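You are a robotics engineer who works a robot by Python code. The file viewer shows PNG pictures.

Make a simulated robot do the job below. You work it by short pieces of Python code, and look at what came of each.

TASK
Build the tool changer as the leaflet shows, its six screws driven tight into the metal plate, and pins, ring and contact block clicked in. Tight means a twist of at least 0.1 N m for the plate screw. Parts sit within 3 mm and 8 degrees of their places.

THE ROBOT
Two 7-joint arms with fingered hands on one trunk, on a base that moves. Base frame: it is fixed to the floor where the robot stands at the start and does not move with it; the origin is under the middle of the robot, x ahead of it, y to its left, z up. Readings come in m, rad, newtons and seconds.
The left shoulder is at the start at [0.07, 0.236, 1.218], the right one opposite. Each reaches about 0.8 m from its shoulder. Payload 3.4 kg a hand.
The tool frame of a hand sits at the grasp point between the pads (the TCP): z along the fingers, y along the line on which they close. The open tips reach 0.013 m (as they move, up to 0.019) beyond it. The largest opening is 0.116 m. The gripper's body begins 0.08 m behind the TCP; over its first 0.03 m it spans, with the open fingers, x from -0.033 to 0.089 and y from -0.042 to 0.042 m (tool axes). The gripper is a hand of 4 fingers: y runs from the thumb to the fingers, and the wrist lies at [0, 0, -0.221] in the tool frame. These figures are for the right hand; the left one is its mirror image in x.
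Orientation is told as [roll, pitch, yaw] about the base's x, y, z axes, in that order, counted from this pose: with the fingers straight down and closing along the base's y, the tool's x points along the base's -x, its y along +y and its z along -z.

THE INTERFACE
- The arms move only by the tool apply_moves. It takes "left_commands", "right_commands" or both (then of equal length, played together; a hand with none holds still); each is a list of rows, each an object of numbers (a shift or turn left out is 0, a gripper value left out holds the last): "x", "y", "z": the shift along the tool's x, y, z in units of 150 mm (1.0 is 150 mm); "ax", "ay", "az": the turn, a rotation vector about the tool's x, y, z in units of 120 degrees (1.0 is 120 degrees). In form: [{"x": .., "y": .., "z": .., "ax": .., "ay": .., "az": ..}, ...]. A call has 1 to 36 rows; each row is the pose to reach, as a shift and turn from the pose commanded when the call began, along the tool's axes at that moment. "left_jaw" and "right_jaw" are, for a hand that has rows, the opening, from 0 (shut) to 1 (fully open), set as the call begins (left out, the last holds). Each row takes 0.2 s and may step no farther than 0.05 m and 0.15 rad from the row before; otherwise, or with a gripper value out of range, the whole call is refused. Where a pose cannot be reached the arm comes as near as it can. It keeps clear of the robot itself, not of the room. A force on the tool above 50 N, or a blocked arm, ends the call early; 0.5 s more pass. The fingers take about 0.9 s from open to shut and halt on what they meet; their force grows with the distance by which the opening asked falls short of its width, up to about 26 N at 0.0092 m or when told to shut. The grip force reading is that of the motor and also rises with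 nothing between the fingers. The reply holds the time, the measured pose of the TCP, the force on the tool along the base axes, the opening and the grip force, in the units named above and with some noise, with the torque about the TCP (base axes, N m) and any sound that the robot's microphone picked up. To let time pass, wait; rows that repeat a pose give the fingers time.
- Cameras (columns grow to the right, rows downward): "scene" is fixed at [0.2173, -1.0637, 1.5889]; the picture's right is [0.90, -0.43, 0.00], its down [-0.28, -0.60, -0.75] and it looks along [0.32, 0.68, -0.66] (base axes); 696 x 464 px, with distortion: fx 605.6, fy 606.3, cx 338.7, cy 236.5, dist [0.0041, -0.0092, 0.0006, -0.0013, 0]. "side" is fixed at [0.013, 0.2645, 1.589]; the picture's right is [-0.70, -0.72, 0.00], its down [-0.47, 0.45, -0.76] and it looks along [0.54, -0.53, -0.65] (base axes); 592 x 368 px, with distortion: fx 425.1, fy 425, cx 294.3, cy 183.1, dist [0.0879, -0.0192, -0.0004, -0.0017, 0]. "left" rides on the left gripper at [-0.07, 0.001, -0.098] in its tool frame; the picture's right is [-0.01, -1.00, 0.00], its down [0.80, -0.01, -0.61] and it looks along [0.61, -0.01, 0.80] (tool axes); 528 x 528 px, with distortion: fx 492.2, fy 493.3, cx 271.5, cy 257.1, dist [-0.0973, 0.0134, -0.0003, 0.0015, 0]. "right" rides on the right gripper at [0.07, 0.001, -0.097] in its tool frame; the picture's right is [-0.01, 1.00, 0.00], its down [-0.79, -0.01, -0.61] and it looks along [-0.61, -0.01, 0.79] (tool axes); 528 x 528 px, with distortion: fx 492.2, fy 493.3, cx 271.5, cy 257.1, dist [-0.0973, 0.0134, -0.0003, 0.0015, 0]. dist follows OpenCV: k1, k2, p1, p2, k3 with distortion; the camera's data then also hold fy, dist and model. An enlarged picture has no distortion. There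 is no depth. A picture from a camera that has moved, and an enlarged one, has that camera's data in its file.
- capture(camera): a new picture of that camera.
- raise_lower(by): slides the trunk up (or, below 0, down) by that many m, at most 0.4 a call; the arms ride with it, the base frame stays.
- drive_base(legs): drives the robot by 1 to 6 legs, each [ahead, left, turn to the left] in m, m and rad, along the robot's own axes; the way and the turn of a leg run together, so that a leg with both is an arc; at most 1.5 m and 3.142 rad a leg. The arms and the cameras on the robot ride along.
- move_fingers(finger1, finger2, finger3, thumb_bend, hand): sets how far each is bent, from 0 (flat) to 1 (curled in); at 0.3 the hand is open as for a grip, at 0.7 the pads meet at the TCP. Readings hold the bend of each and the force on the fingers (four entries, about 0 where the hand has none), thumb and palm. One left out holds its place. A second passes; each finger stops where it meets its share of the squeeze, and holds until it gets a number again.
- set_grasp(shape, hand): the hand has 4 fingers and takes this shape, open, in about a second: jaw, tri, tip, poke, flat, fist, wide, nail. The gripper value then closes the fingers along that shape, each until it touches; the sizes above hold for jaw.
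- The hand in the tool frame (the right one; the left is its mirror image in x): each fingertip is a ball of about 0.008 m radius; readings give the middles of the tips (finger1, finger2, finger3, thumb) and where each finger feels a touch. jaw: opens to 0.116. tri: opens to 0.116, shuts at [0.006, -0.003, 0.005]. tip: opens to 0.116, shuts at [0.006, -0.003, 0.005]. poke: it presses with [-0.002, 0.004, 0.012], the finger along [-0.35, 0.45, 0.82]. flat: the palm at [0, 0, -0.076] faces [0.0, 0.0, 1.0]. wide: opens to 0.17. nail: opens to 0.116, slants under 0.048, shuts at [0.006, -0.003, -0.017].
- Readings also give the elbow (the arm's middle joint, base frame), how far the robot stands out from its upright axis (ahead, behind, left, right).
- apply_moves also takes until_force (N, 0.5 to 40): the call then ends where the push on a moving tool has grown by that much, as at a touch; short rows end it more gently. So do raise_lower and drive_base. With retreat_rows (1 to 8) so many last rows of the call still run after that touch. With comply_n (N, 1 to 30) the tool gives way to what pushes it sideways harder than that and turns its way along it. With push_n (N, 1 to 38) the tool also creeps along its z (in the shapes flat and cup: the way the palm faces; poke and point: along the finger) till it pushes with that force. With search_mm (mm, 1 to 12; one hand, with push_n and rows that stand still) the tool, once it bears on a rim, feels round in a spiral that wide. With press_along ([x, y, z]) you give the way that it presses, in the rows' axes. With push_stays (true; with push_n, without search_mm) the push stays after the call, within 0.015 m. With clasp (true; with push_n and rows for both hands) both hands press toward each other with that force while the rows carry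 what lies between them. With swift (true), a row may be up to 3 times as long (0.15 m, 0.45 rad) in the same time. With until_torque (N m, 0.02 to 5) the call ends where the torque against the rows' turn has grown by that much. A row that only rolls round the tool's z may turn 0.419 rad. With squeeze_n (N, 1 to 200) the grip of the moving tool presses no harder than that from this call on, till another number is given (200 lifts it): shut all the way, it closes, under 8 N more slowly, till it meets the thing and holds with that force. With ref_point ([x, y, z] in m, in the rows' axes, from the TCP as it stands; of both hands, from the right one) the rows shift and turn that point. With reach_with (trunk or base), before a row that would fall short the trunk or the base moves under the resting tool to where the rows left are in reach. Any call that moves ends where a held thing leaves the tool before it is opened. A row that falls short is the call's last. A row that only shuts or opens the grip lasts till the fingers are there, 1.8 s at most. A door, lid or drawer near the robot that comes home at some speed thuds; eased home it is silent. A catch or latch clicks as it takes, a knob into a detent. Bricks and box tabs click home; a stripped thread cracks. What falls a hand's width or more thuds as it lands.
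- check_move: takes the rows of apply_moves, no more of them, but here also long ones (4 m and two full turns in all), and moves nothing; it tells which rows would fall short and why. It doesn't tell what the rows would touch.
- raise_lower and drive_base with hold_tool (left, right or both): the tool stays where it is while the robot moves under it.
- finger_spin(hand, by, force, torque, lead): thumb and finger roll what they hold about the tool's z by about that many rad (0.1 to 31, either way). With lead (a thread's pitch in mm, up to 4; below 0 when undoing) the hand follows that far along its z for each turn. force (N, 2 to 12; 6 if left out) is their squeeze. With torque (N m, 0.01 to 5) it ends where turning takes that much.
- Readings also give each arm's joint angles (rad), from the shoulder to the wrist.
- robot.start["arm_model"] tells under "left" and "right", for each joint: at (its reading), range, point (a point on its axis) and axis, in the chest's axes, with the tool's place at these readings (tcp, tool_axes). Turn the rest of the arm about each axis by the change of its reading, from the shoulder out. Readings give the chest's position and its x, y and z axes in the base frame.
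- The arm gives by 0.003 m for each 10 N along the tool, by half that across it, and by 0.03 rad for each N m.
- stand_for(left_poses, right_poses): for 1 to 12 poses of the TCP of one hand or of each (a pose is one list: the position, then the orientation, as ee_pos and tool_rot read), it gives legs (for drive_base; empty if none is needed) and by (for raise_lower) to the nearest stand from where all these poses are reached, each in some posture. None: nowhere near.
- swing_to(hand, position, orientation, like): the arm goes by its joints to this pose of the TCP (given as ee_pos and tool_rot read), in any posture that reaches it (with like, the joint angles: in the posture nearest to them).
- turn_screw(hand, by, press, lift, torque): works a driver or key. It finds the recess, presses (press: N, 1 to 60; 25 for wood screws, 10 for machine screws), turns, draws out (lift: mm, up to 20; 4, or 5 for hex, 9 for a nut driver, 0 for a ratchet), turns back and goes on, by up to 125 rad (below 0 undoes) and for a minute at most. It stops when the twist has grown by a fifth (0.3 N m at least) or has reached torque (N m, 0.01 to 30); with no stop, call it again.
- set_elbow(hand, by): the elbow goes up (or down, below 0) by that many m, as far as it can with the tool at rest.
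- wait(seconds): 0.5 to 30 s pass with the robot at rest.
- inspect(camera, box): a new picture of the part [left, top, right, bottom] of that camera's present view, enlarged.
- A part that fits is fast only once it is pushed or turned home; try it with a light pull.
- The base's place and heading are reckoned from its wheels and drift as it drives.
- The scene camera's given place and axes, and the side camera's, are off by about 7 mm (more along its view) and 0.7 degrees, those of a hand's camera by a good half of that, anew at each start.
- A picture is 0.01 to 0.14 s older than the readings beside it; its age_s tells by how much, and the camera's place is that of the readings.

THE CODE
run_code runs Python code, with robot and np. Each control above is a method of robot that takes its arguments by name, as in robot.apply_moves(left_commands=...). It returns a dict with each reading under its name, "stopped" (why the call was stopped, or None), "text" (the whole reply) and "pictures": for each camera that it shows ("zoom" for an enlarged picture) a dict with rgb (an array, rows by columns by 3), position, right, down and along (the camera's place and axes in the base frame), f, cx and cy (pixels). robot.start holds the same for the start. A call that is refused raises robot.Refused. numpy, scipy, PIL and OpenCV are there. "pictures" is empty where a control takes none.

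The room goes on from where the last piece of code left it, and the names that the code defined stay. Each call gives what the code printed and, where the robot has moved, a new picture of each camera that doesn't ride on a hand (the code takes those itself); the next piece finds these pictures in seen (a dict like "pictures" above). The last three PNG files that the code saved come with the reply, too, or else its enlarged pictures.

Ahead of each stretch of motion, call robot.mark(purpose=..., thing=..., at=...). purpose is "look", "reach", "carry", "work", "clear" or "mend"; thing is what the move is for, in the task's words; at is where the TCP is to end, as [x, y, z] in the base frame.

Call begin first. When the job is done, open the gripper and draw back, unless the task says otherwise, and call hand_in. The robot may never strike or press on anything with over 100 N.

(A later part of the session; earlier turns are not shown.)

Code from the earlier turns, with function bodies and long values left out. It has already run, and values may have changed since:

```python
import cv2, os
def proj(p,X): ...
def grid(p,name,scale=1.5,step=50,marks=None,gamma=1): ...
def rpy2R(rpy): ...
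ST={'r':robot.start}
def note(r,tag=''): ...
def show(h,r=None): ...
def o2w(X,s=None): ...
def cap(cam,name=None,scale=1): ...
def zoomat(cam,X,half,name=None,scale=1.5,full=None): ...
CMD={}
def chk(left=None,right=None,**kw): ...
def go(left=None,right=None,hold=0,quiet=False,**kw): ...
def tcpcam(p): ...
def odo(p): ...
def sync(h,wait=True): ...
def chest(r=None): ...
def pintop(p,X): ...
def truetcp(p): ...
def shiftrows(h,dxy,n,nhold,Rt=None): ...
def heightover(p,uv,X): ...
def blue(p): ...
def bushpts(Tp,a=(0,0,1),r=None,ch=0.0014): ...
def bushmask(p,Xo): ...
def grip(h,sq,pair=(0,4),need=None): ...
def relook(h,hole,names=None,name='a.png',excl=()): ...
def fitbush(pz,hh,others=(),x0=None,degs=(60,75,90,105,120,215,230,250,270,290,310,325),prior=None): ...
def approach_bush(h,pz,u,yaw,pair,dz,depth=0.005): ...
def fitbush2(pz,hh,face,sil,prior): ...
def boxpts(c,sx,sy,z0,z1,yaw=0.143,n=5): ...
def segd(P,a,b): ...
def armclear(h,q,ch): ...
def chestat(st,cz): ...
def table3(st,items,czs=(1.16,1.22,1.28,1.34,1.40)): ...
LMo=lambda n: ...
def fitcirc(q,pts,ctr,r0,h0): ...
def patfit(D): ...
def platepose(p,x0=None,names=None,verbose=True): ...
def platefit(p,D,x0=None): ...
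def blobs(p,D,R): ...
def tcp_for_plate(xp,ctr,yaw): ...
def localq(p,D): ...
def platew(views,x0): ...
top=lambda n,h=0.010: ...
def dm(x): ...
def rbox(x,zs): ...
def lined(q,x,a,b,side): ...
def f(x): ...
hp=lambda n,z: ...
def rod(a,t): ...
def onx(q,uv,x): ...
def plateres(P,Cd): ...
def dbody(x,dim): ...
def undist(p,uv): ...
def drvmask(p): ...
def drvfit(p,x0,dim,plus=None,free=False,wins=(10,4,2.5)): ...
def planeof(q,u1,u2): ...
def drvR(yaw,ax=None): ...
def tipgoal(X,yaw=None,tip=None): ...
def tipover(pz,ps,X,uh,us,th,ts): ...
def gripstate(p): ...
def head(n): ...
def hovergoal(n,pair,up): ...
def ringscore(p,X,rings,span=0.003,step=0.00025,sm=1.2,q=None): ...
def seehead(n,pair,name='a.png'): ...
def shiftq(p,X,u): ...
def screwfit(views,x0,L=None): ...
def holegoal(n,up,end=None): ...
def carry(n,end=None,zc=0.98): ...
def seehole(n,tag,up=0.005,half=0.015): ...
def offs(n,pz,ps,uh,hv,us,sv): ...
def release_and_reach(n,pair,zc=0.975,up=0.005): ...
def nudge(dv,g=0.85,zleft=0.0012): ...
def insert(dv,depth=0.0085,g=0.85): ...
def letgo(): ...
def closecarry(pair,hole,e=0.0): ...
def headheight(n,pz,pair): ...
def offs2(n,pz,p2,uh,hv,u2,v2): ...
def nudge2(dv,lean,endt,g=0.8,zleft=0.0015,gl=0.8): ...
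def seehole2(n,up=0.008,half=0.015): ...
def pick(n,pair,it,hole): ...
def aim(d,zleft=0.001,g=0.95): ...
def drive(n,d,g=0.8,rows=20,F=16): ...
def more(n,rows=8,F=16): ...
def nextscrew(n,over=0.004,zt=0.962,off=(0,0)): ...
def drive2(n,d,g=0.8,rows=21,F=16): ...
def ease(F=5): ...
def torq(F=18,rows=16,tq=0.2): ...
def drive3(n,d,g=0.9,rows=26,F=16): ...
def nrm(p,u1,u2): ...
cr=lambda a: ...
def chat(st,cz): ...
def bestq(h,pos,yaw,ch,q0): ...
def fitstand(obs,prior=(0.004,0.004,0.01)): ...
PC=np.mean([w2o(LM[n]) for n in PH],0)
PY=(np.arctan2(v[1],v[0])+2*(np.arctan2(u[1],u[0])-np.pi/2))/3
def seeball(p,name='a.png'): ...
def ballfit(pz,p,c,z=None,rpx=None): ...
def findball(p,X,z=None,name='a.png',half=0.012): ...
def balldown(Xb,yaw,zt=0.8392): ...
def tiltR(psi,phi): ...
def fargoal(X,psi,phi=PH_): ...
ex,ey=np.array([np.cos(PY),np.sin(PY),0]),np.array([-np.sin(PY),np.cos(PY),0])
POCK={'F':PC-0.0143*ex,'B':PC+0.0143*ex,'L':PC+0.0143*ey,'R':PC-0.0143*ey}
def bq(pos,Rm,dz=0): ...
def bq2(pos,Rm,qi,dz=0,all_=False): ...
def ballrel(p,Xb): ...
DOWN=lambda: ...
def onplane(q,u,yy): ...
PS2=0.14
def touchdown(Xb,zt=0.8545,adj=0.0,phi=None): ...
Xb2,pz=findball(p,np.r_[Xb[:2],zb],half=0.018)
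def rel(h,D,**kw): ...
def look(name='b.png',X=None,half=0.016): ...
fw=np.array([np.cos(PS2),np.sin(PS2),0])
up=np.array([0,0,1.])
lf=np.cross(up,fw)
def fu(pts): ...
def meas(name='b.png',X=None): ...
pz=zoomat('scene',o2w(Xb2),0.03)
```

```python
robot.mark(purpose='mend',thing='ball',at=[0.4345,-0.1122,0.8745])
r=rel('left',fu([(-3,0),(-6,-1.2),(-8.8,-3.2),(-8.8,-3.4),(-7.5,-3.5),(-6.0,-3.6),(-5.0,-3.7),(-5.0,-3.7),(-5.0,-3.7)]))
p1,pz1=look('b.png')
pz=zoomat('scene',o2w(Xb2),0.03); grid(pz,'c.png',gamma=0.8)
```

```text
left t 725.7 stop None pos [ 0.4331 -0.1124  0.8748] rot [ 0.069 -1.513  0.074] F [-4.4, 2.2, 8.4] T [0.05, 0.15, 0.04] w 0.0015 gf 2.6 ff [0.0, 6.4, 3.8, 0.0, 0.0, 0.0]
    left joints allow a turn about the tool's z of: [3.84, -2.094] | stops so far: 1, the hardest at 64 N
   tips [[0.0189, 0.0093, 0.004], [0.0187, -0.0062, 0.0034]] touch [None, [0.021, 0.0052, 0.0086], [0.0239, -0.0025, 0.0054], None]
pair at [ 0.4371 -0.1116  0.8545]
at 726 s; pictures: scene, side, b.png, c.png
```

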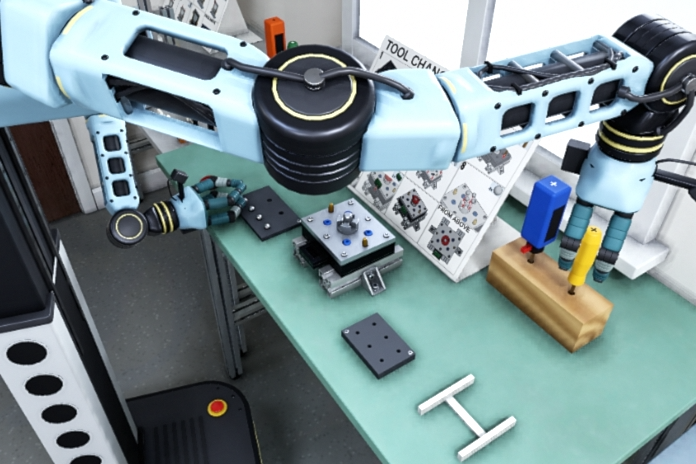

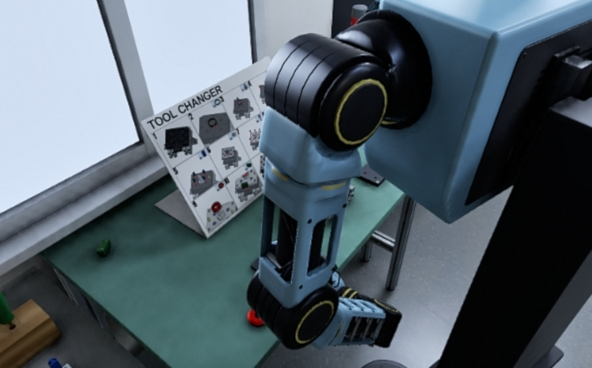

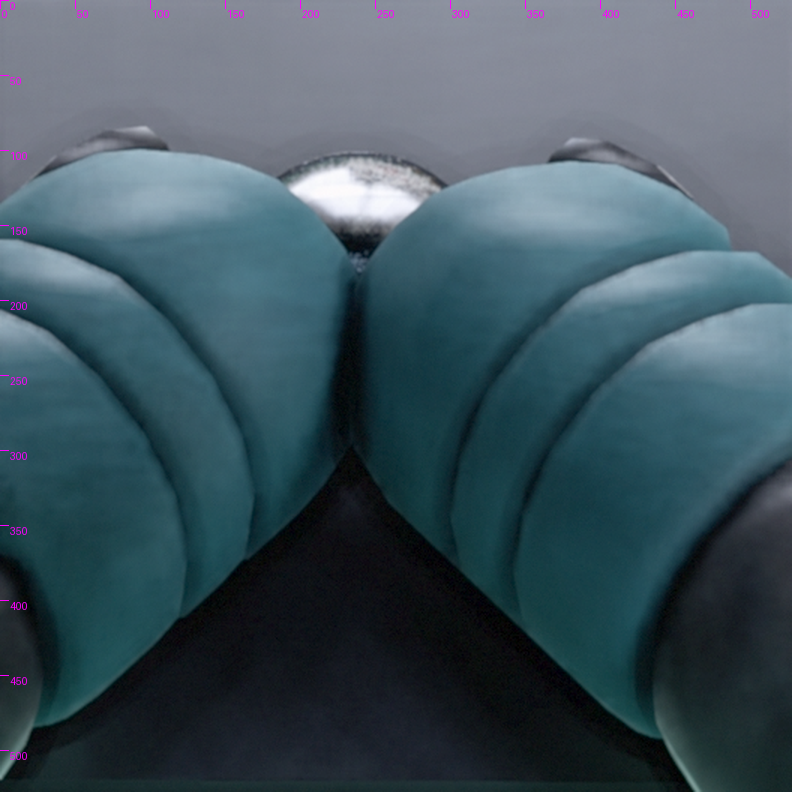

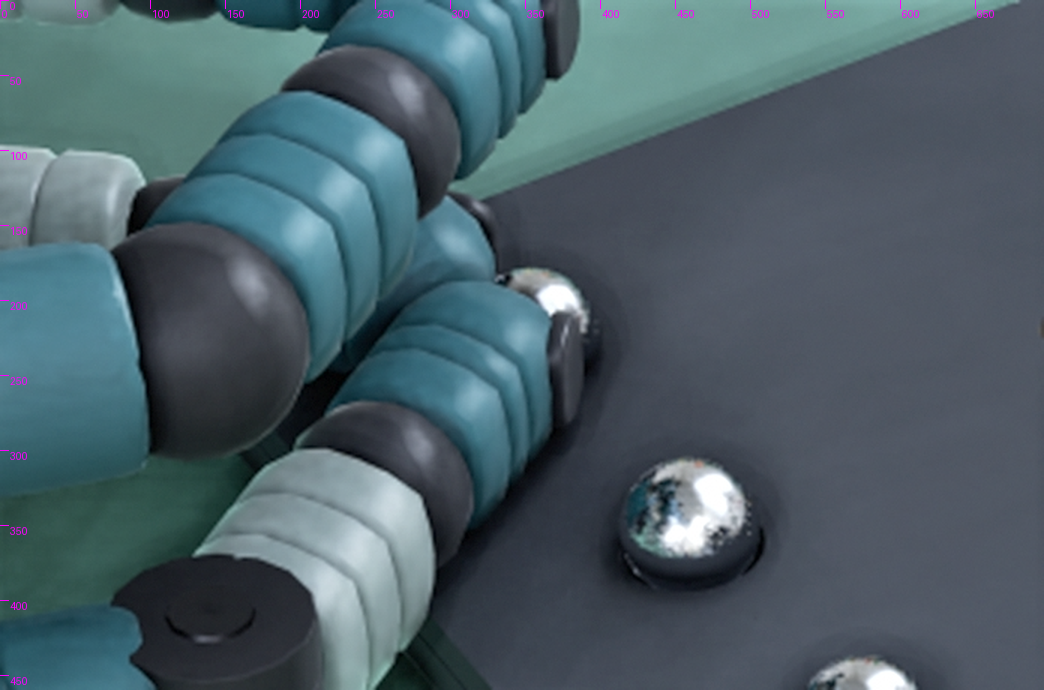

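```python
def ful(pts): return [(a*fw+b*up+c*lf)*1e-3 for a,b,c in pts]
robot.mark(purpose='work',thing='ball',at=[0.4375,-0.1108,0.88])
r=rel('left',ful([(0.2,2.0,0.8),(1.4,4.3,1.1),(3.0,6.2,1.2),(3.0,6.2,1.2),(3.0,6.2,1.2)]))
p1,pz1=look('b.png')
pz=zoomat('scene',o2w(Xb2),0.03); grid(pz,'c.png',gamma=0.8)
```

```text
left t 726.8 stop None pos [ 0.4359 -0.1115  0.8805] rot [ 0.041 -1.514  0.1  ] F [-2.8, 0.9, 1.7] T [-0.02, 0.03, -0.05] w 0.0014 gf 2.0 ff [0.0, 2.0, 2.1, 0.0, 0.0, 0.0]
    left joints allow a turn about the tool's z of: [3.84, -2.094] | stops so far: 1, the hardest at 64 N
   tips [[0.0187, 0.0079, 0.0043], [0.0187, -0.0062, 0.0034]] touch [None, [0.0217, 0.003, 0.0071], [0.0224, -0.002, 0.0072], None]
pair at [ 0.4415 -0.1099  0.8608]
at 727 s; pictures: scene, side, b.png, c.png
```

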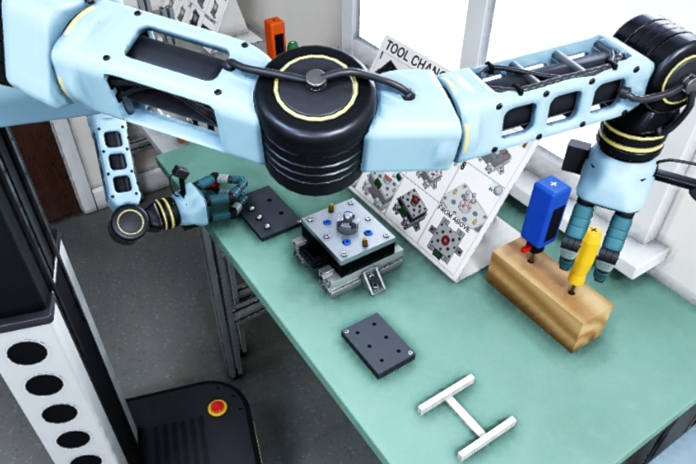

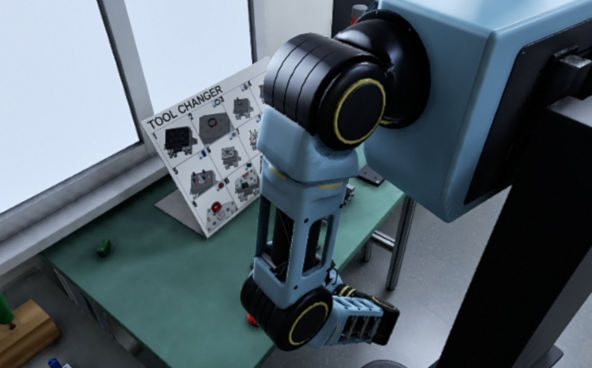

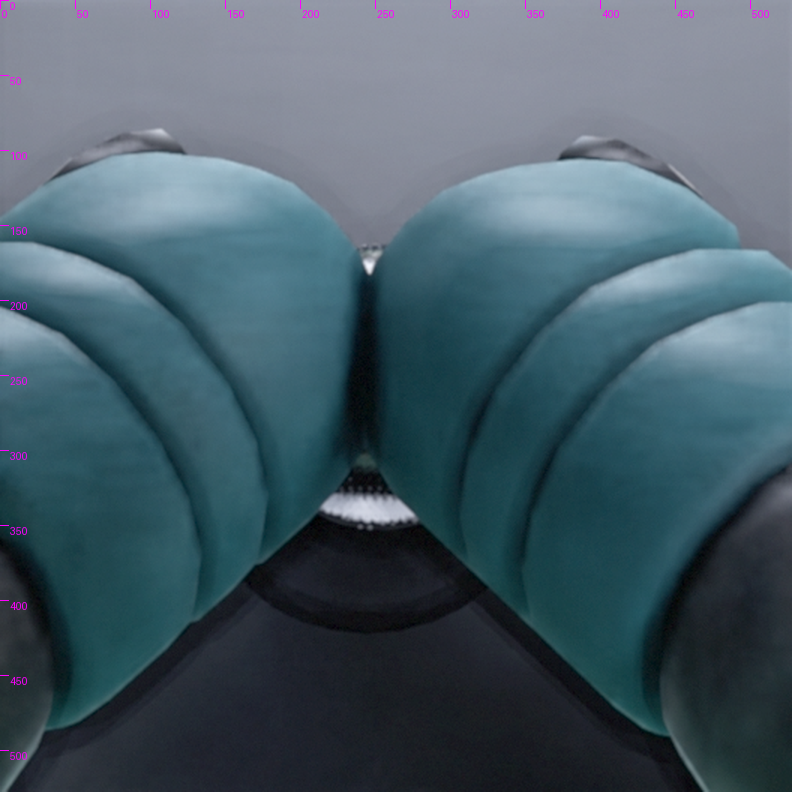

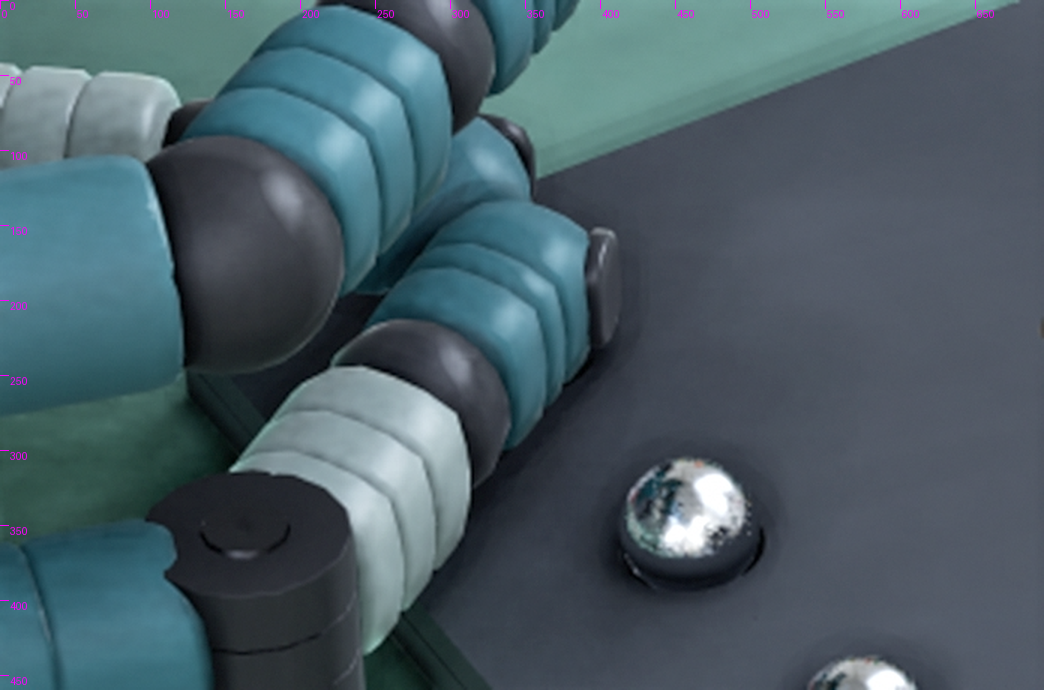

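```python
robot.mark(purpose='work',thing='ball',at=[0.4455,-0.1100,0.8825])
r=rel('left',ful([(1.5,0.6,0.1),(3,1.1,0.2),(4.5,1.4,0.2),(6.2,1.6,0.2),(8,1.8,0.2),(9.5,1.9,0.2),(9.5,1.9,0.2),(9.5,1.9,0.2)]))
p1,pz1=look('b.png')
pz=zoomat('scene',o2w(Xb2),0.03); grid(pz,'c.png',gamma=0.8)
```

```text
left t 728.7 stop None pos [ 0.4483 -0.1083  0.8837] rot [ 0.044 -1.519  0.098] F [-0.7, 0.4, 4.6] T [0.06, 0.01, -0.01] w 0.0014 gf 2.0 ff [0.1, 2.3, 2.9, 0.0, 0.0, 0.1]
    left joints allow a turn about the tool's z of: [3.84, -2.094] | stops so far: 1, the hardest at 64 N
   tips [[0.0187, 0.0079, 0.0043], [0.0193, -0.0068, 0.0033]] touch [None, [0.0221, 0.0039, 0.0053], [0.0226, -0.0032, 0.005], None]
pair at [ 0.4532 -0.1093  0.8635]
at 729 s; pictures: scene, side, b.png, c.png
```

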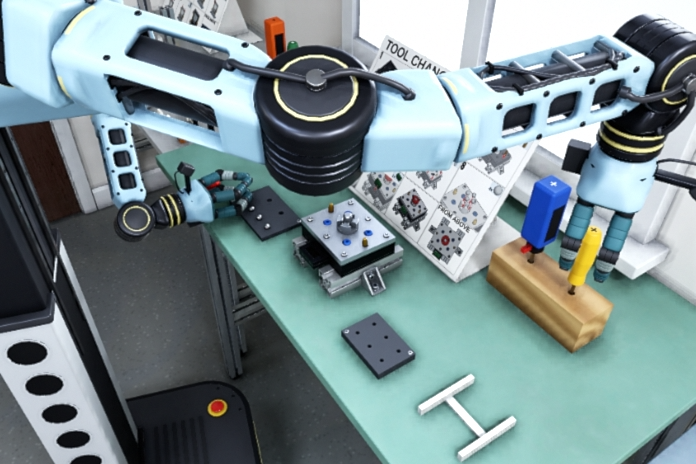

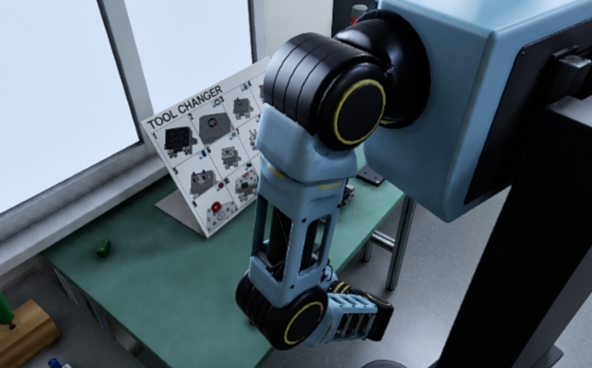

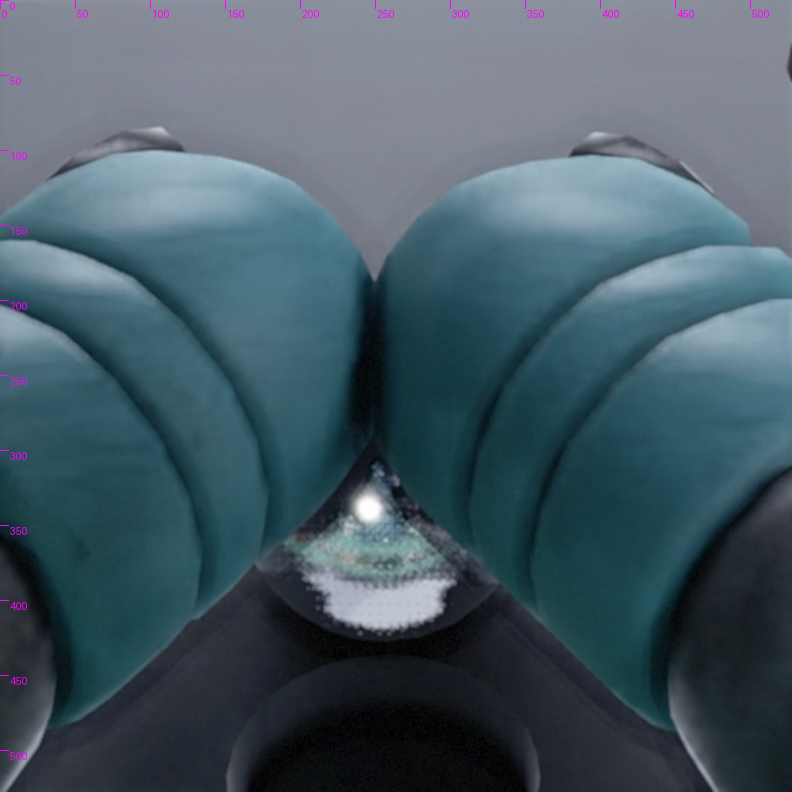

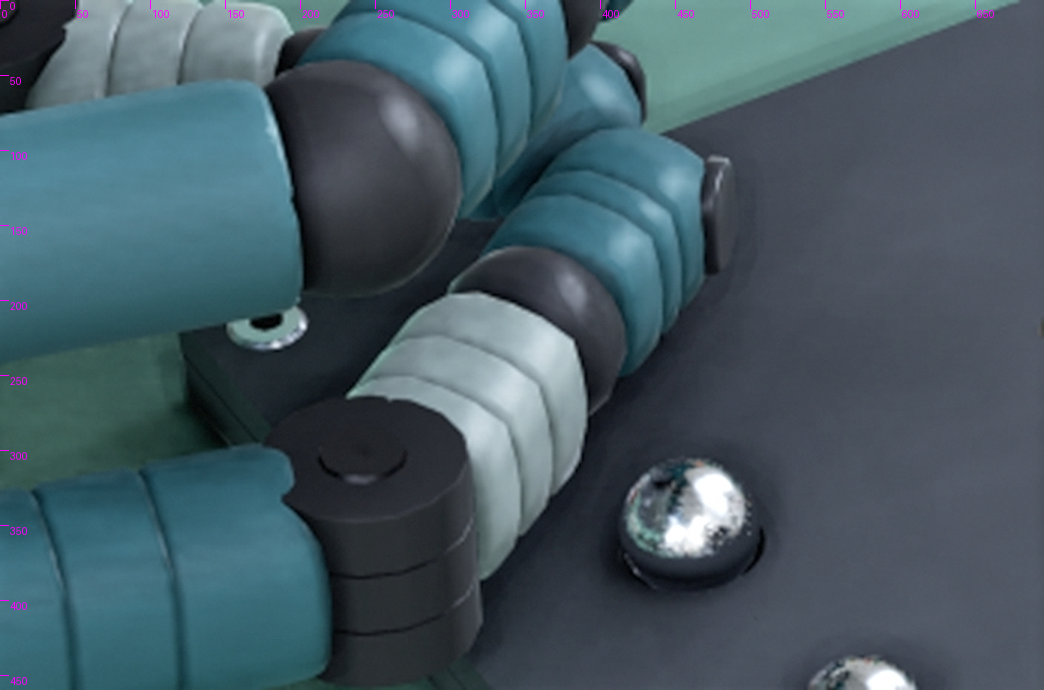

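```python
robot.mark(purpose='reach',thing='ball',at=[0.4515,-0.1080,0.879])
r=rel('left',ful([(1.5,0,-0.2),(3,-0.2,-0.3),(3,-1.5,-0.3),(3,-2.8,-0.3),(3,-4,-0.3),(3,-4,-0.3),(3,-4,-0.3)]),left_jaw=0,squeeze_n=1)
p1,pz1=look('b.png')
```

```text
left t 730.2 stop None pos [ 0.4503 -0.1084  0.8795] rot [ 0.032 -1.518  0.11 ] F [-0.3, -0.2, 4.1] T [-0.01, -0.03, 0.0] w 0.0003 gf 1.4 ff [0.0, 2.2, 2.1, 0.0, 0.1, 0.1]
    left joints allow a turn about the tool's z of: [3.84, -2.094] | stops so far: 1, the hardest at 64 N
   tips [[0.0188, 0.0106, 0.0047], [0.0184, -0.0102, 0.0045]] touch [None, [0.0226, 0.0064, 0.0043], [0.0225, -0.0049, 0.0037], None]
pair at [ 0.4548 -0.1065  0.8609]
at 730 s; pictures: scene, side, b.png
```

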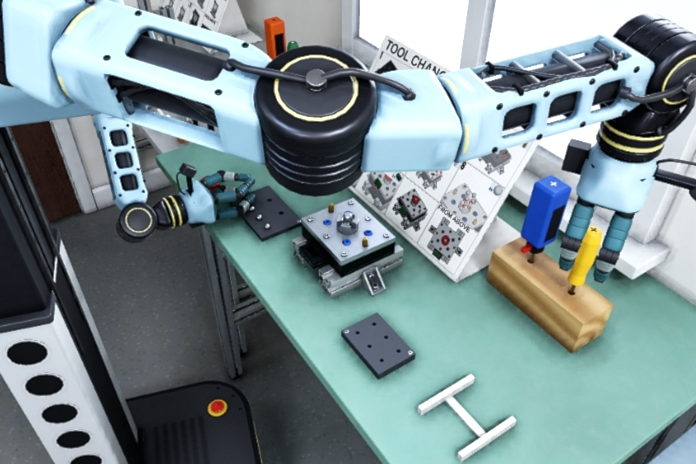

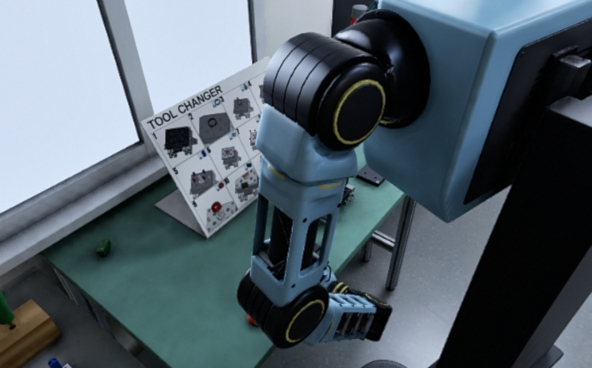

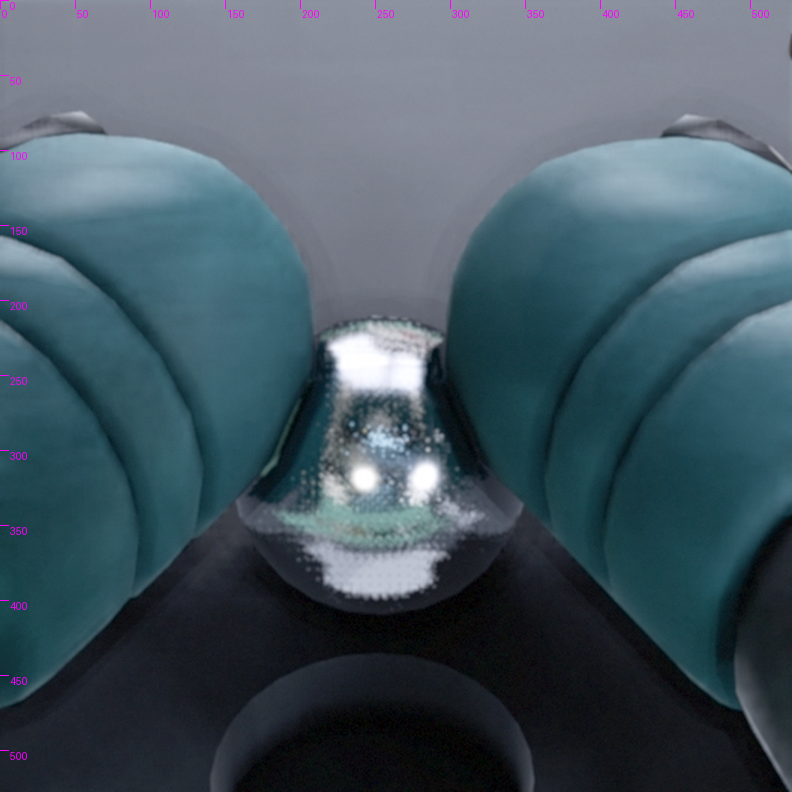

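```python
r=rel('left',ful([(-0.9,-1.2,0),(-1.3,-2.6,0),(-1.3,-4,0),(-1.3,-5.2,0),(-1.3,-5.2,0),(-1.3,-5.2,0)]))
p1,pz1=look('b.png')
```

```text
left t 731.5 stop None pos [ 0.4484 -0.1077  0.8751] rot [ 0.001 -1.52   0.137] F [-2.7, 2.3, 9.5] T [-0.1, 0.11, -0.14] w 0.0004 gf 1.2 ff [0.0, 4.3, 12.4, 0.0, 0.1, 0.0]
    left joints allow a turn about the tool's z of: [3.84, -2.094] | stops so far: 1, the hardest at 64 N
   tips [[0.019, 0.0138, 0.0065], [0.0184, -0.0102, 0.0045]] touch [None, [0.0199, 0.0086, 0.0045], [0.0222, -0.0265, -0.0078], None]
pair at [ 0.4533 -0.1085  0.8553]
at 732 s; pictures: scene, side, b.png
```

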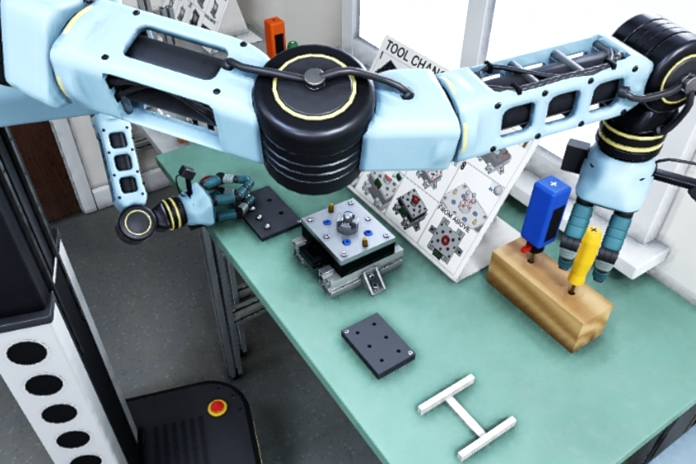

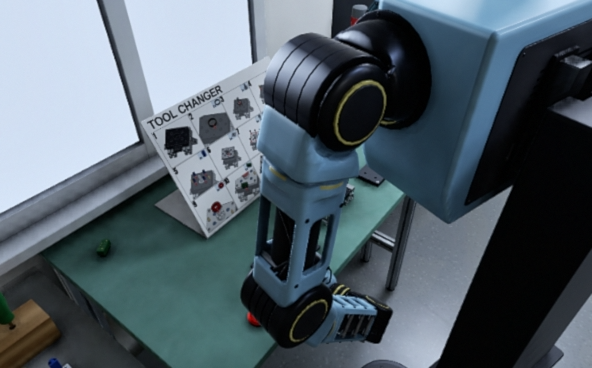

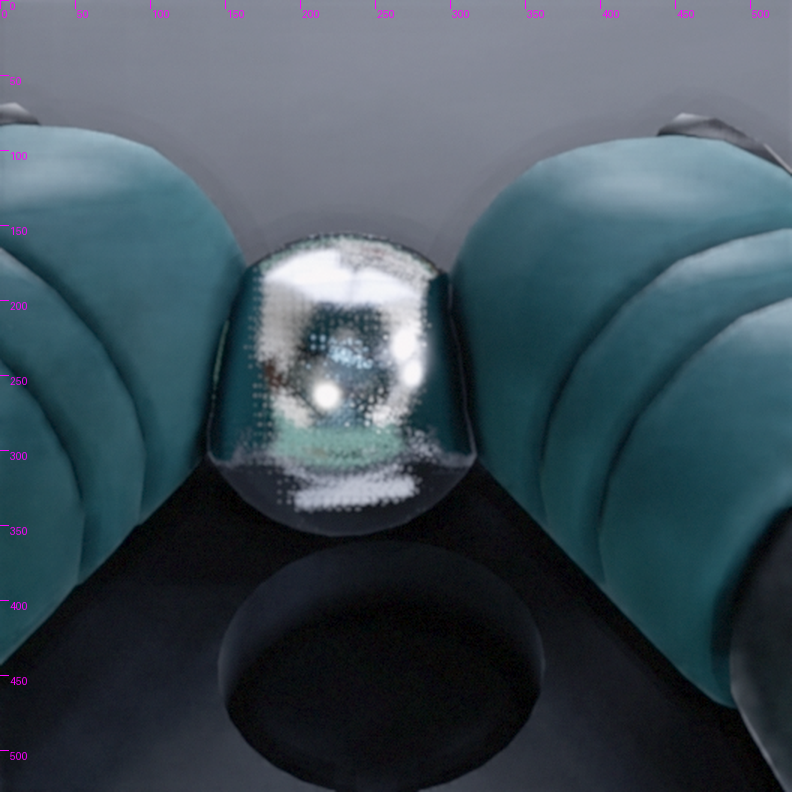

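```python
robot.mark(purpose='carry',thing='ball',at=[0.4484,-0.1077,0.879])
r=rel('left',ful([(0,0,0),(0,0,0),(0,1.5,0),(0,3.2,0),(0,5,0)]),left_jaw=0,squeeze_n=2)
p1,pz1=look('a.png')
note(robot.wait(seconds=1.0)); show('left'); print(ST['r']['left_fingertips'],ST['r']['left_touch'])
p1,pz1=look('b.png')
```

```text
left t 733.4 stop None pos [ 0.4494 -0.1085  0.8787] rot [ 0.04  -1.515  0.098] F [-0.5, 1.1, 0.3] T [0.0, 0.01, -0.01] w 0.0014 gf 2.3 ff [0.1, 3.2, 3.6, 0.0, 0.1, 0.0]
    left joints allow a turn about the tool's z of: [3.84, -2.094] | stops so far: 1, the hardest at 64 N
   tips [[0.0189, 0.0131, 0.0068], [0.0184, -0.0102, 0.0045]] touch [None, [0.0193, 0.008, 0.005], [0.0196, -0.004, 0.0047], None]
pair at [ 0.4533 -0.1097  0.8582]
left t 734.4 stop None pos [ 0.4494 -0.1085  0.8787] rot [ 0.04  -1.515  0.1  ] F [0.9, 0.2, -0.5] T [-0.01, -0.01, -0.02] w 0.0014 gf 1.8 ff [0.1, 3.3, 3.6, 0.0, 0.0, 0.0]
    stops so far: 1, the hardest at 64 N
[[-0.0184, 0.006, 0.0045], [0.0189, 0.0131, 0.0068], [0.0184, -0.0102, 0.0045], [-0.0196, -0.0082, 0.0038]] [None, [0.0199, 0.0076, 0.0054], [0.02, -0.0038, 0.005], None]
pair at [ 0.4533 -0.1097  0.8581]
at 734 s; pictures: scene, side, a.png, b.png
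```

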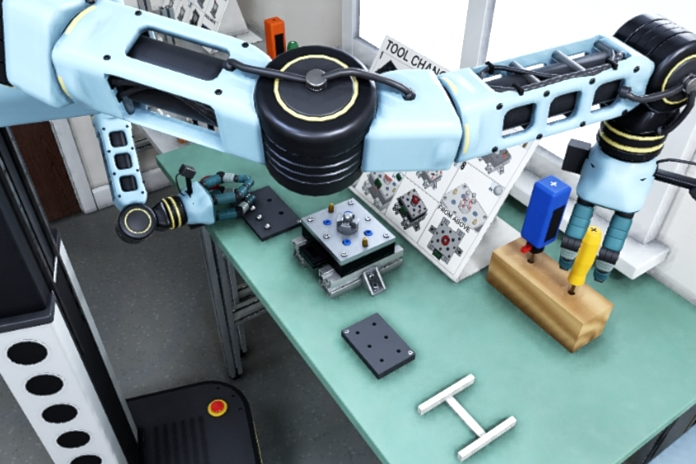

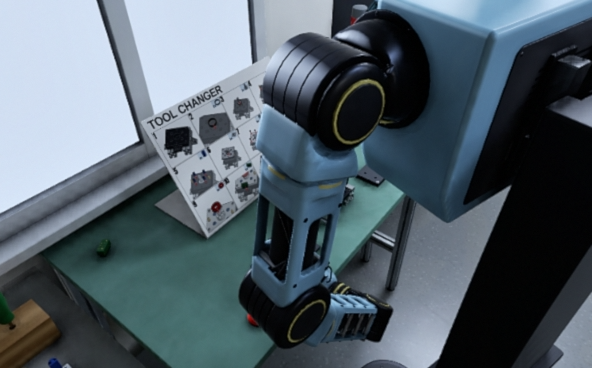

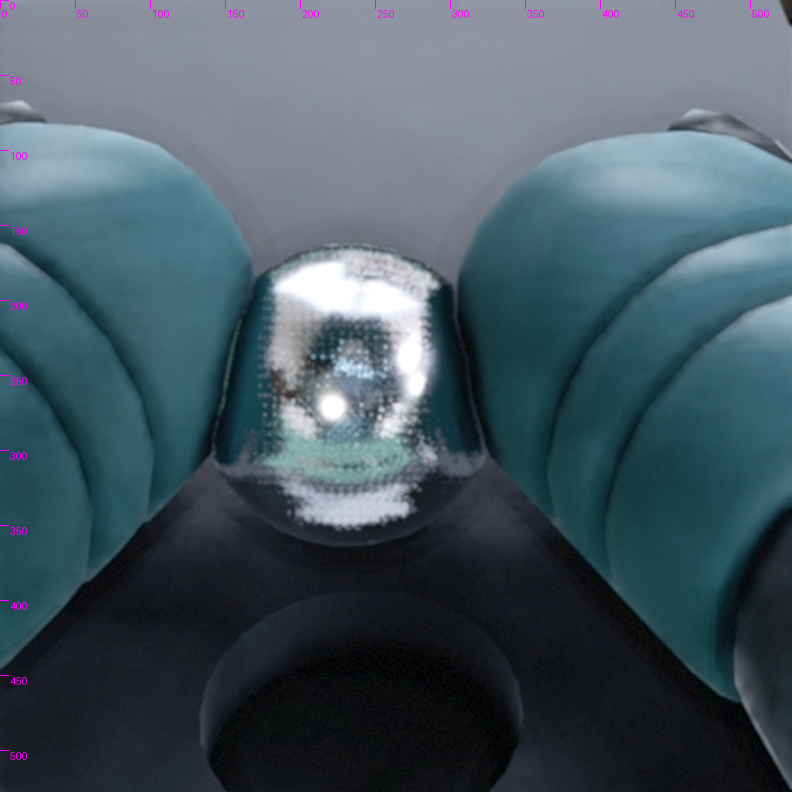

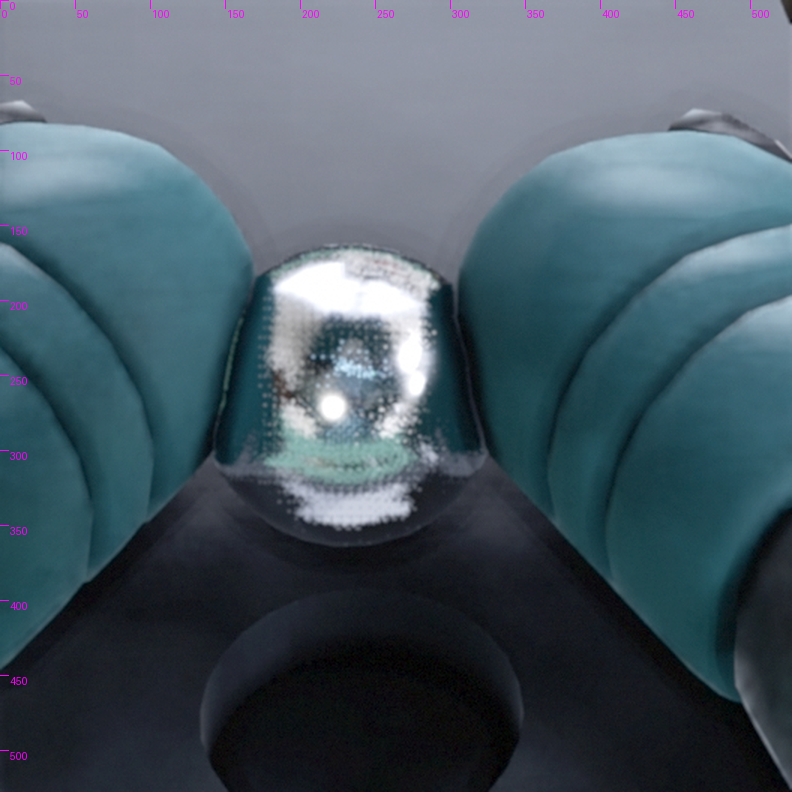

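```python
print(POCK,PC,PY,ex,ey)
pz=zoomat('scene',o2w(PC+[0,0,0.015]),0.028); grid(pz,'a.png',gamma=0.9)
pz=zoomat('right',o2w(PC+[0,0,0.015]),0.045); grid(pz,'b.png',gamma=0.9)
```

```text
{'F': array([ 0.5447, -0.3438,  0.9178]), 'B': array([ 0.5731, -0.3401,  0.9178]), 'L': array([ 0.557 , -0.3278,  0.9178]), 'R': array([ 0.5607, -0.3562,  0.9178])} [ 0.5589 -0.342   0.9178] 0.13072664426711403 [0.9915 0.1304 0.    ] [-0.1304  0.9915  0.    ]
at 734 s; pictures: a.png, b.png
```

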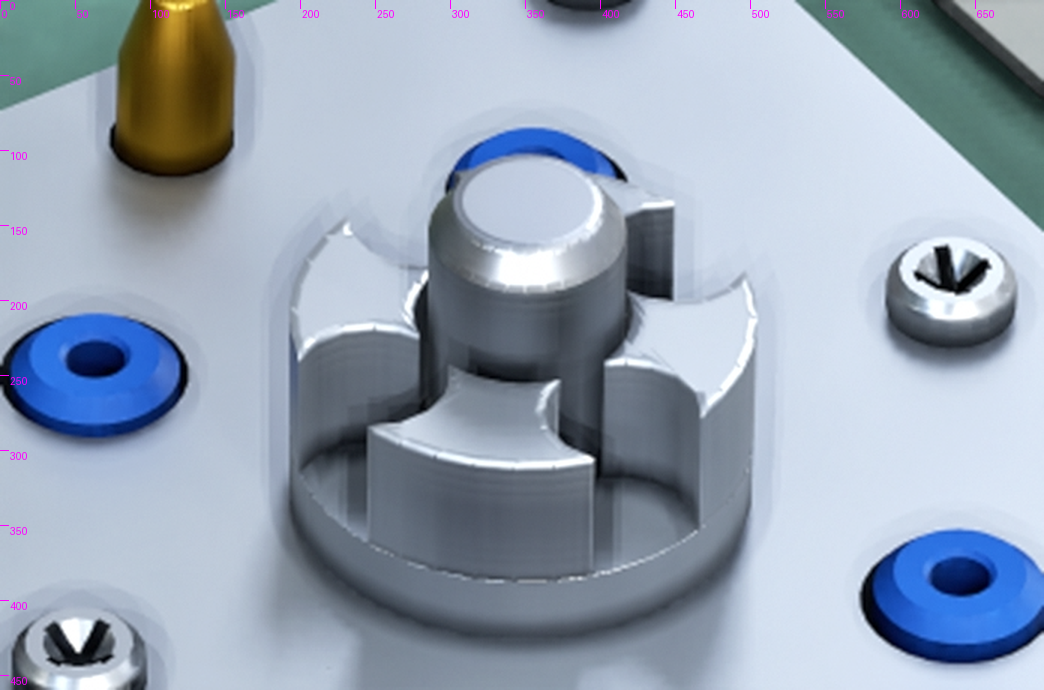

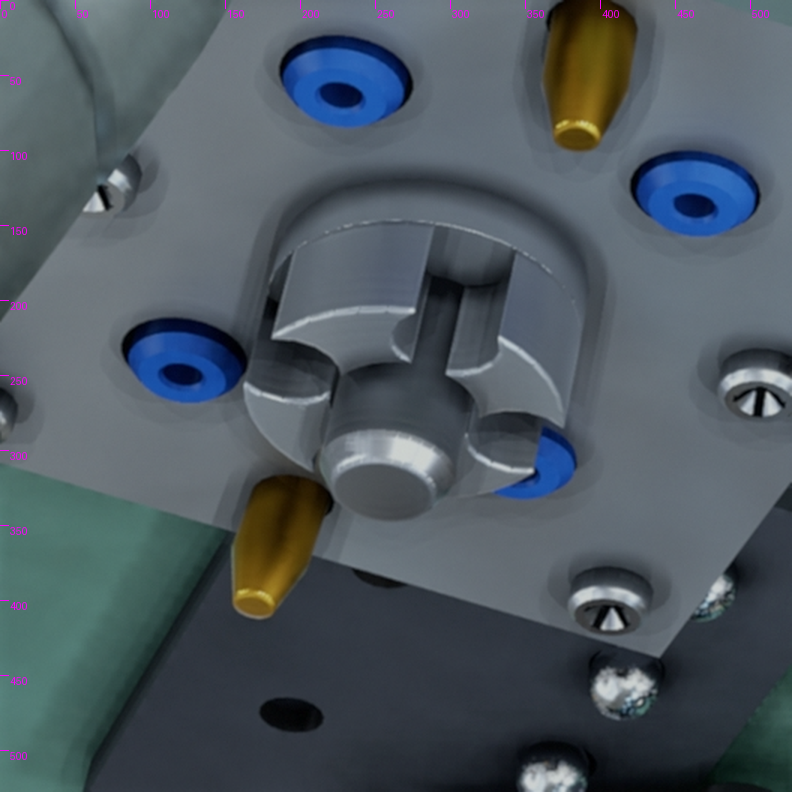

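```python
def meas(h): r=ST['r']; return np.array(r[h+'_ee_pos']),rpy2R(r[h+'_tool_rot'])
ch=chest(); qn=np.array(ST['r']['left_joint angles']); print(qn)
for j in robot.start['arm_model']['left']['joints'] if 'joints' in robot.start['arm_model']['left'] else []: print(j['range'])
for k,psis in (('F',(0.13,-0.12)),('B',(0.13,-0.12)),('L',(-1.2,-1.44)),('R',(-1.2,-1.44))):
    for psi in psis:
        for ph in (45,55,65,75):
            G,Rm=fargoal(POCK[k]+[0,0,0.027],psi,np.radians(ph)); print(k,psi,ph,bq2(G,Rm,qn))
```

```text
[-0.056  0.326 -1.473  1.121  1.74   1.7    0.799]
F 0.13 45 (array([ 0.25, -0.1 , -1.16,  1.43,  2.55,  1.52, -0.12]), array([ 0.32, -0.07,  1.13]), np.float64(0.31), 2)
F 0.13 55 (array([ 0.33, -0.07, -1.35,  1.36,  2.49,  1.57,  0.08]), array([ 0.34, -0.07,  1.14]), np.float64(0.33), 2)
F 0.13 65 (array([ 0.42, -0.1 , -1.56,  1.24,  2.47,  1.64,  0.27]), array([ 0.35, -0.08,  1.15]), np.float64(0.3), 2)
F 0.13 75 (array([ 0.38, -0.16, -1.59,  1.06,  2.28,  1.65,  0.36]), array([ 0.33, -0.09,  1.14]), np.float64(0.24), 2)
F -0.12 45 (array([ 0.09, -0.03, -1.02,  1.58,  2.5 ,  1.29, -0.43]), array([ 0.28, -0.04,  1.12]), np.float64(0.37), 5)
F -0.12 55 (array([ 0.17,  0.05, -1.21,  1.54,  2.38,  1.3 , -0.18]), array([ 0.3 , -0.03,  1.12]), np.float64(0.45), 2)
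F -0.12 65 (array([ 0.35,  0.09, -1.5 ,  1.46,  2.35,  1.42,  0.11]), array([ 0.35, -0.03,  1.13]), np.float64(0.49), 2)
F -0.12 75 (array([ 0.34,  0.05, -1.58,  1.32,  2.17,  1.44,  0.26]), array([ 0.34, -0.03,  1.13]), np.float64(0.45), 2)
B 0.13 45 (array([ 0.27, -0.11, -1.09,  1.39,  2.56,  1.46, -0.16]), array([ 0.33, -0.07,  1.14]), np.float64(0.3), 2)
B 0.13 55 (array([ 0.35, -0.07, -1.28,  1.32,  2.49,  1.5 ,  0.04]), array([ 0.34, -0.07,  1.14]), np.float64(0.33), 2)
B 0.13 65 (array([ 0.47, -0.08, -1.53,  1.21,  2.51,  1.59,  0.26]), array([ 0.36, -0.08,  1.15]), np.float64(0.32), 2)
B 0.13 75 (array([ 0.42, -0.15, -1.57,  1.04,  2.31,  1.6 ,  0.37]), array([ 0.35, -0.09,  1.15]), np.float64(0.25), 2)
B -0.12 45 (array([ 0.11, -0.05, -0.95,  1.54,  2.53,  1.24, -0.48]), array([ 0.29, -0.05,  1.12]), np.float64(0.34), 5)
B -0.12 55 (array([ 0.19,  0.04, -1.14,  1.51,  2.4 ,  1.23, -0.22]), array([ 0.31, -0.03,  1.12]), np.float64(0.44), 2)
B -0.12 65 (array([ 0.36,  0.1 , -1.43,  1.43,  2.36,  1.34,  0.08]), array([ 0.35, -0.02,  1.14]), np.float64(0.5), 2)
B -0.12 75 (array([ 0.39,  0.07, -1.55,  1.3 ,  2.2 ,  1.39,  0.27]), array([ 0.35, -0.03,  1.14]), np.float64(0.47), 2)
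L -1.2 45 (array([ 1.56,  0.2 , -2.51,  1.74,  2.83,  0.44,  0.54]), array([ 0.52, -0.01,  1.36]), np.float64(0.03), 5)
L -1.2 55 (array([ 1.26,  0.47, -2.24,  1.73,  2.56,  0.42,  0.38]), array([0.5 , 0.06, 1.3 ]), np.float64(0.3), 5)
L -1.2 65 (array([ 1.07,  0.56, -2.1 ,  1.67,  2.04,  0.43,  0.68]), array([0.48, 0.08, 1.26]), np.float64(0.46), 3)
L -1.2 75 (array([ 0.9 ,  0.58, -1.99,  1.56,  1.54,  0.52,  1.03]), array([0.45, 0.09, 1.23]), np.float64(0.57), 3)
L -1.44 45 (array([ 1.5 ,  0.3 , -2.42,  1.65,  2.54,  0.15,  0.54]), array([0.52, 0.01, 1.35]), np.float64(0.15), 3)
L -1.44 55 (array([ 1.34,  0.44, -2.31,  1.62,  1.78,  0.21,  1.1 ]), array([0.51, 0.05, 1.31]), np.float64(0.26), 3)
L -1.44 65 (array([ 1.18,  0.52, -2.2 ,  1.54,  1.26,  0.35,  1.46]), array([0.49, 0.07, 1.28]), np.float64(0.37), 3)
L -1.44 75 (array([ 0.98,  0.56, -2.03,  1.42,  0.9 ,  0.51,  1.67]), array([0.46, 0.08, 1.24]), np.float64(0.54), 3)
R -1.2 45 (array([ 1.58,  0.07, -2.54,  1.66,  2.85,  0.43,  0.65]), array([ 0.52, -0.05,  1.37]), np.float64(0.01), 5)
R -1.2 55 (array([ 1.31,  0.33, -2.3 ,  1.66,  2.59,  0.45,  0.48]), array([0.51, 0.02, 1.31]), np.float64(0.27), 3)
R -1.2 65 (array([ 1.07,  0.47, -2.09,  1.6 ,  2.13,  0.43,  0.64]), array([0.48, 0.06, 1.26]), np.float64(0.47), 3)
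R -1.2 75 (array([ 0.92,  0.49, -2.01,  1.5 ,  1.63,  0.53,  0.99]), array([0.46, 0.07, 1.23]), np.float64(0.55), 3)
R -1.44 45 (array([ 1.5 ,  0.2 , -2.43,  1.57,  2.53,  0.15,  0.64]), array([ 0.52, -0.01,  1.35]), np.float64(0.14), 3)
R -1.44 55 (array([ 1.35,  0.34, -2.32,  1.55,  1.86,  0.22,  1.09]), array([0.51, 0.02, 1.31]), np.float64(0.25), 3)
R -1.44 65 None
R -1.44 75 (array([ 1.  ,  0.46, -2.06,  1.36,  1.  ,  0.51,  1.63]), array([0.47, 0.06, 1.24]), np.float64(0.5), 3)
at 734 s; pictures: none, as the robot has not moved
```

```python
def balltool(name='a.png',xt=0.0205,guess=(0.0205,0.0012,0.0036)):
    p=cap('left'); T,Rt=tcpcam(p); X=T+Rt@np.array(guess)
    Y,pz=findball(p,X,name=name,half=0.014); o=np.array(p['position']); a=Rt.T@(o-T); d=Rt.T@(Y-o); b=a+d*(xt-a[0])/d[0]
    print('ball in tool',np.round(b*1000,2)); return b,p
BT,p=balltool(); CMD['left']=tcpcam(p); T,Rt=CMD['left']
def ballgoal(X,psi,phi): Rm=tiltR(psi,np.radians(phi)); return np.array(X)-Rm@BT,Rm
G,Rm=ballgoal(POCK['F']+[-0.001,0,0.042],0.10,55)
W=[(T+[0,0,0.05],None),(np.r_[T[:2]*0.6+G[:2]*0.4,0.99],tiltR(0.12,np.radians(70))),(G+[0,0.01,0.02],Rm),(G,Rm)]
print(G); chk(left=W,v=0.035,w=0.1)
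```

```text
ball [ 0.4508 -0.1083  0.8564] in tool [20.5  1.8  3.2]
ball in tool [20.5   1.77  3.13]
[ 0.553  -0.3447  0.9784]
12 rows: every row is in reach
left fingertips at the last pose, as now bent (base frame): [[0.567, -0.336, 0.994], [0.546, -0.331, 0.961], [0.548, -0.354, 0.962], [0.568, -0.35, 0.994]]
at 734 s; pictures: scene, side, a.png
```

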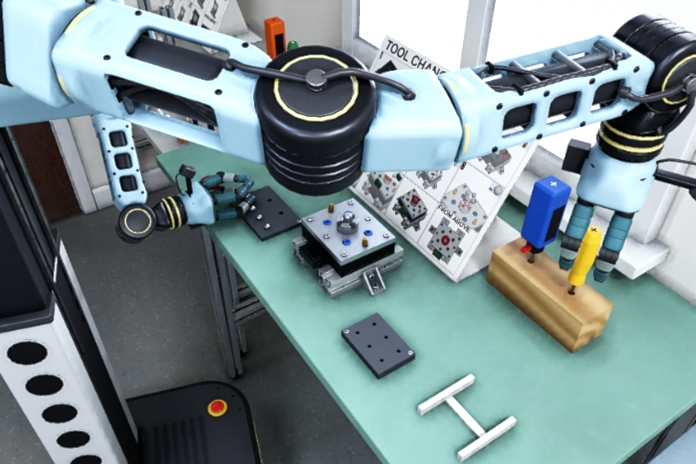

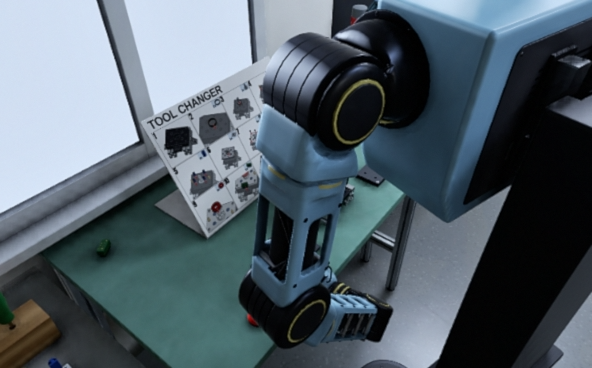

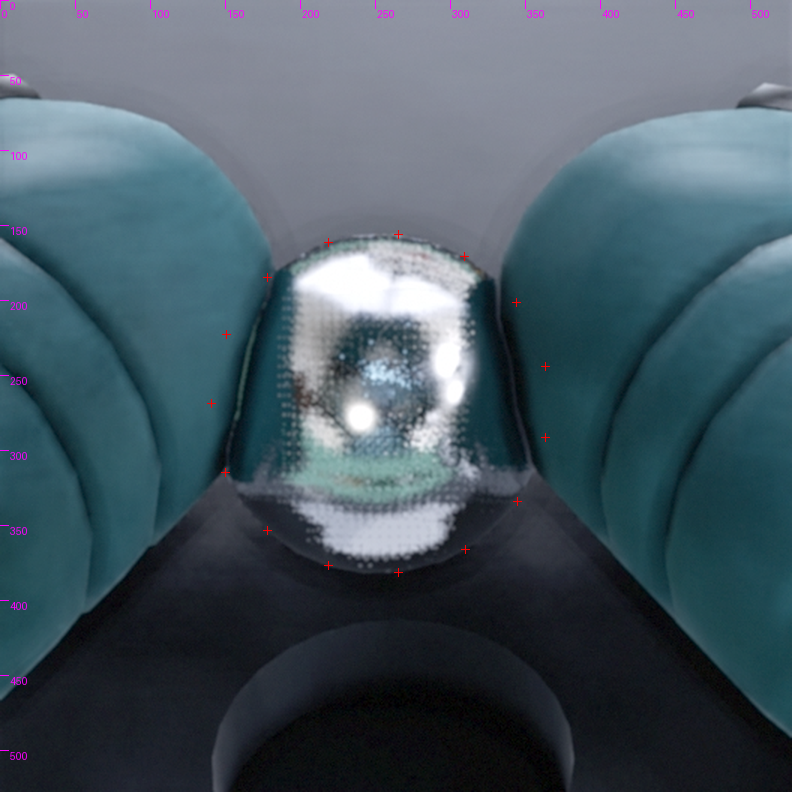

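```python
robot.mark(purpose='carry',thing='ball',at=[float(v) for v in G])
r=go(left=W,v=0.028,w=0.08)
p=sync('left',wait=False); T,Rt=CMD['left']; print('ball',T+Rt@BT)
def collarmarks(q,c,yaw=PY):
    u=np.array([np.cos(yaw),np.sin(yaw),0]); v=np.array([-u[1],u[0],0]); M=[]
    for a in np.arange(0,2*np.pi,np.pi/12): M.append(c+0.006*(u*np.cos(a)+v*np.sin(a))+[0,0,0.030])
    for k in range(4):
        d=u*np.cos(k*np.pi/2)+v*np.sin(k*np.pi/2)
        for a in np.arange(0,2*np.pi,np.pi/8):
            X=0.0143*d+0.0063*(u*np.cos(a)+v*np.sin(a))
            if 0.0085<np.linalg.norm(X)<0.019: M.append(c+X+[0,0,0.018])
    for a in np.arange(0,2*np.pi,np.pi/16):
        if abs((a+np.pi/4)%(np.pi/2)-np.pi/4)>0.25: M.append(c+0.019*(u*np.cos(a)+v*np.sin(a))+[0,0,0.018])
    return proj(q,np.array(M))
pz=zoomat('left',o2w(PC+[-0.005,0,0.02]),0.035,full=p); grid(pz,'a.png',gamma=0.9,marks=collarmarks(odo(pz),PC))
pz2=zoomat('scene',o2w(PC+[0,0,0.025]),0.035); grid(pz2,'b.png',gamma=0.9)
```

```text
left t 737.7 stop None pos [ 0.5525 -0.3435  0.9793] rot [ 0.008 -0.961  0.095] F [-0.4, -0.5, 0.0] T [0.02, -0.01, -0.01] w 0.0013 gf 1.9 ff [0.0, 3.1, 3.1, 0.0, 0.0, 0.0]
    left joints allow a turn about the tool's z of: [3.142, -0.698] | stops so far: 1, the hardest at 64 N
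    err mm [-0.5  1.2  0.9] mrad [ 4.7 -0.6  1.6] q [0.209, -0.073, -1.223, 1.452, 2.354, 1.517, -0.066] elb [0.3093, -0.0613, 1.1293] chest z 1.393
left TCPcam [ 0.5521 -0.3452  0.9774] [ 0.0077 -0.9581  0.0966] reading [ 0.5525 -0.3435  0.9793] F [-0.4, -0.5, 0.0]
ball [ 0.5427 -0.3443  0.9588]
at 738 s; pictures: scene, side, a.png, b.png
```

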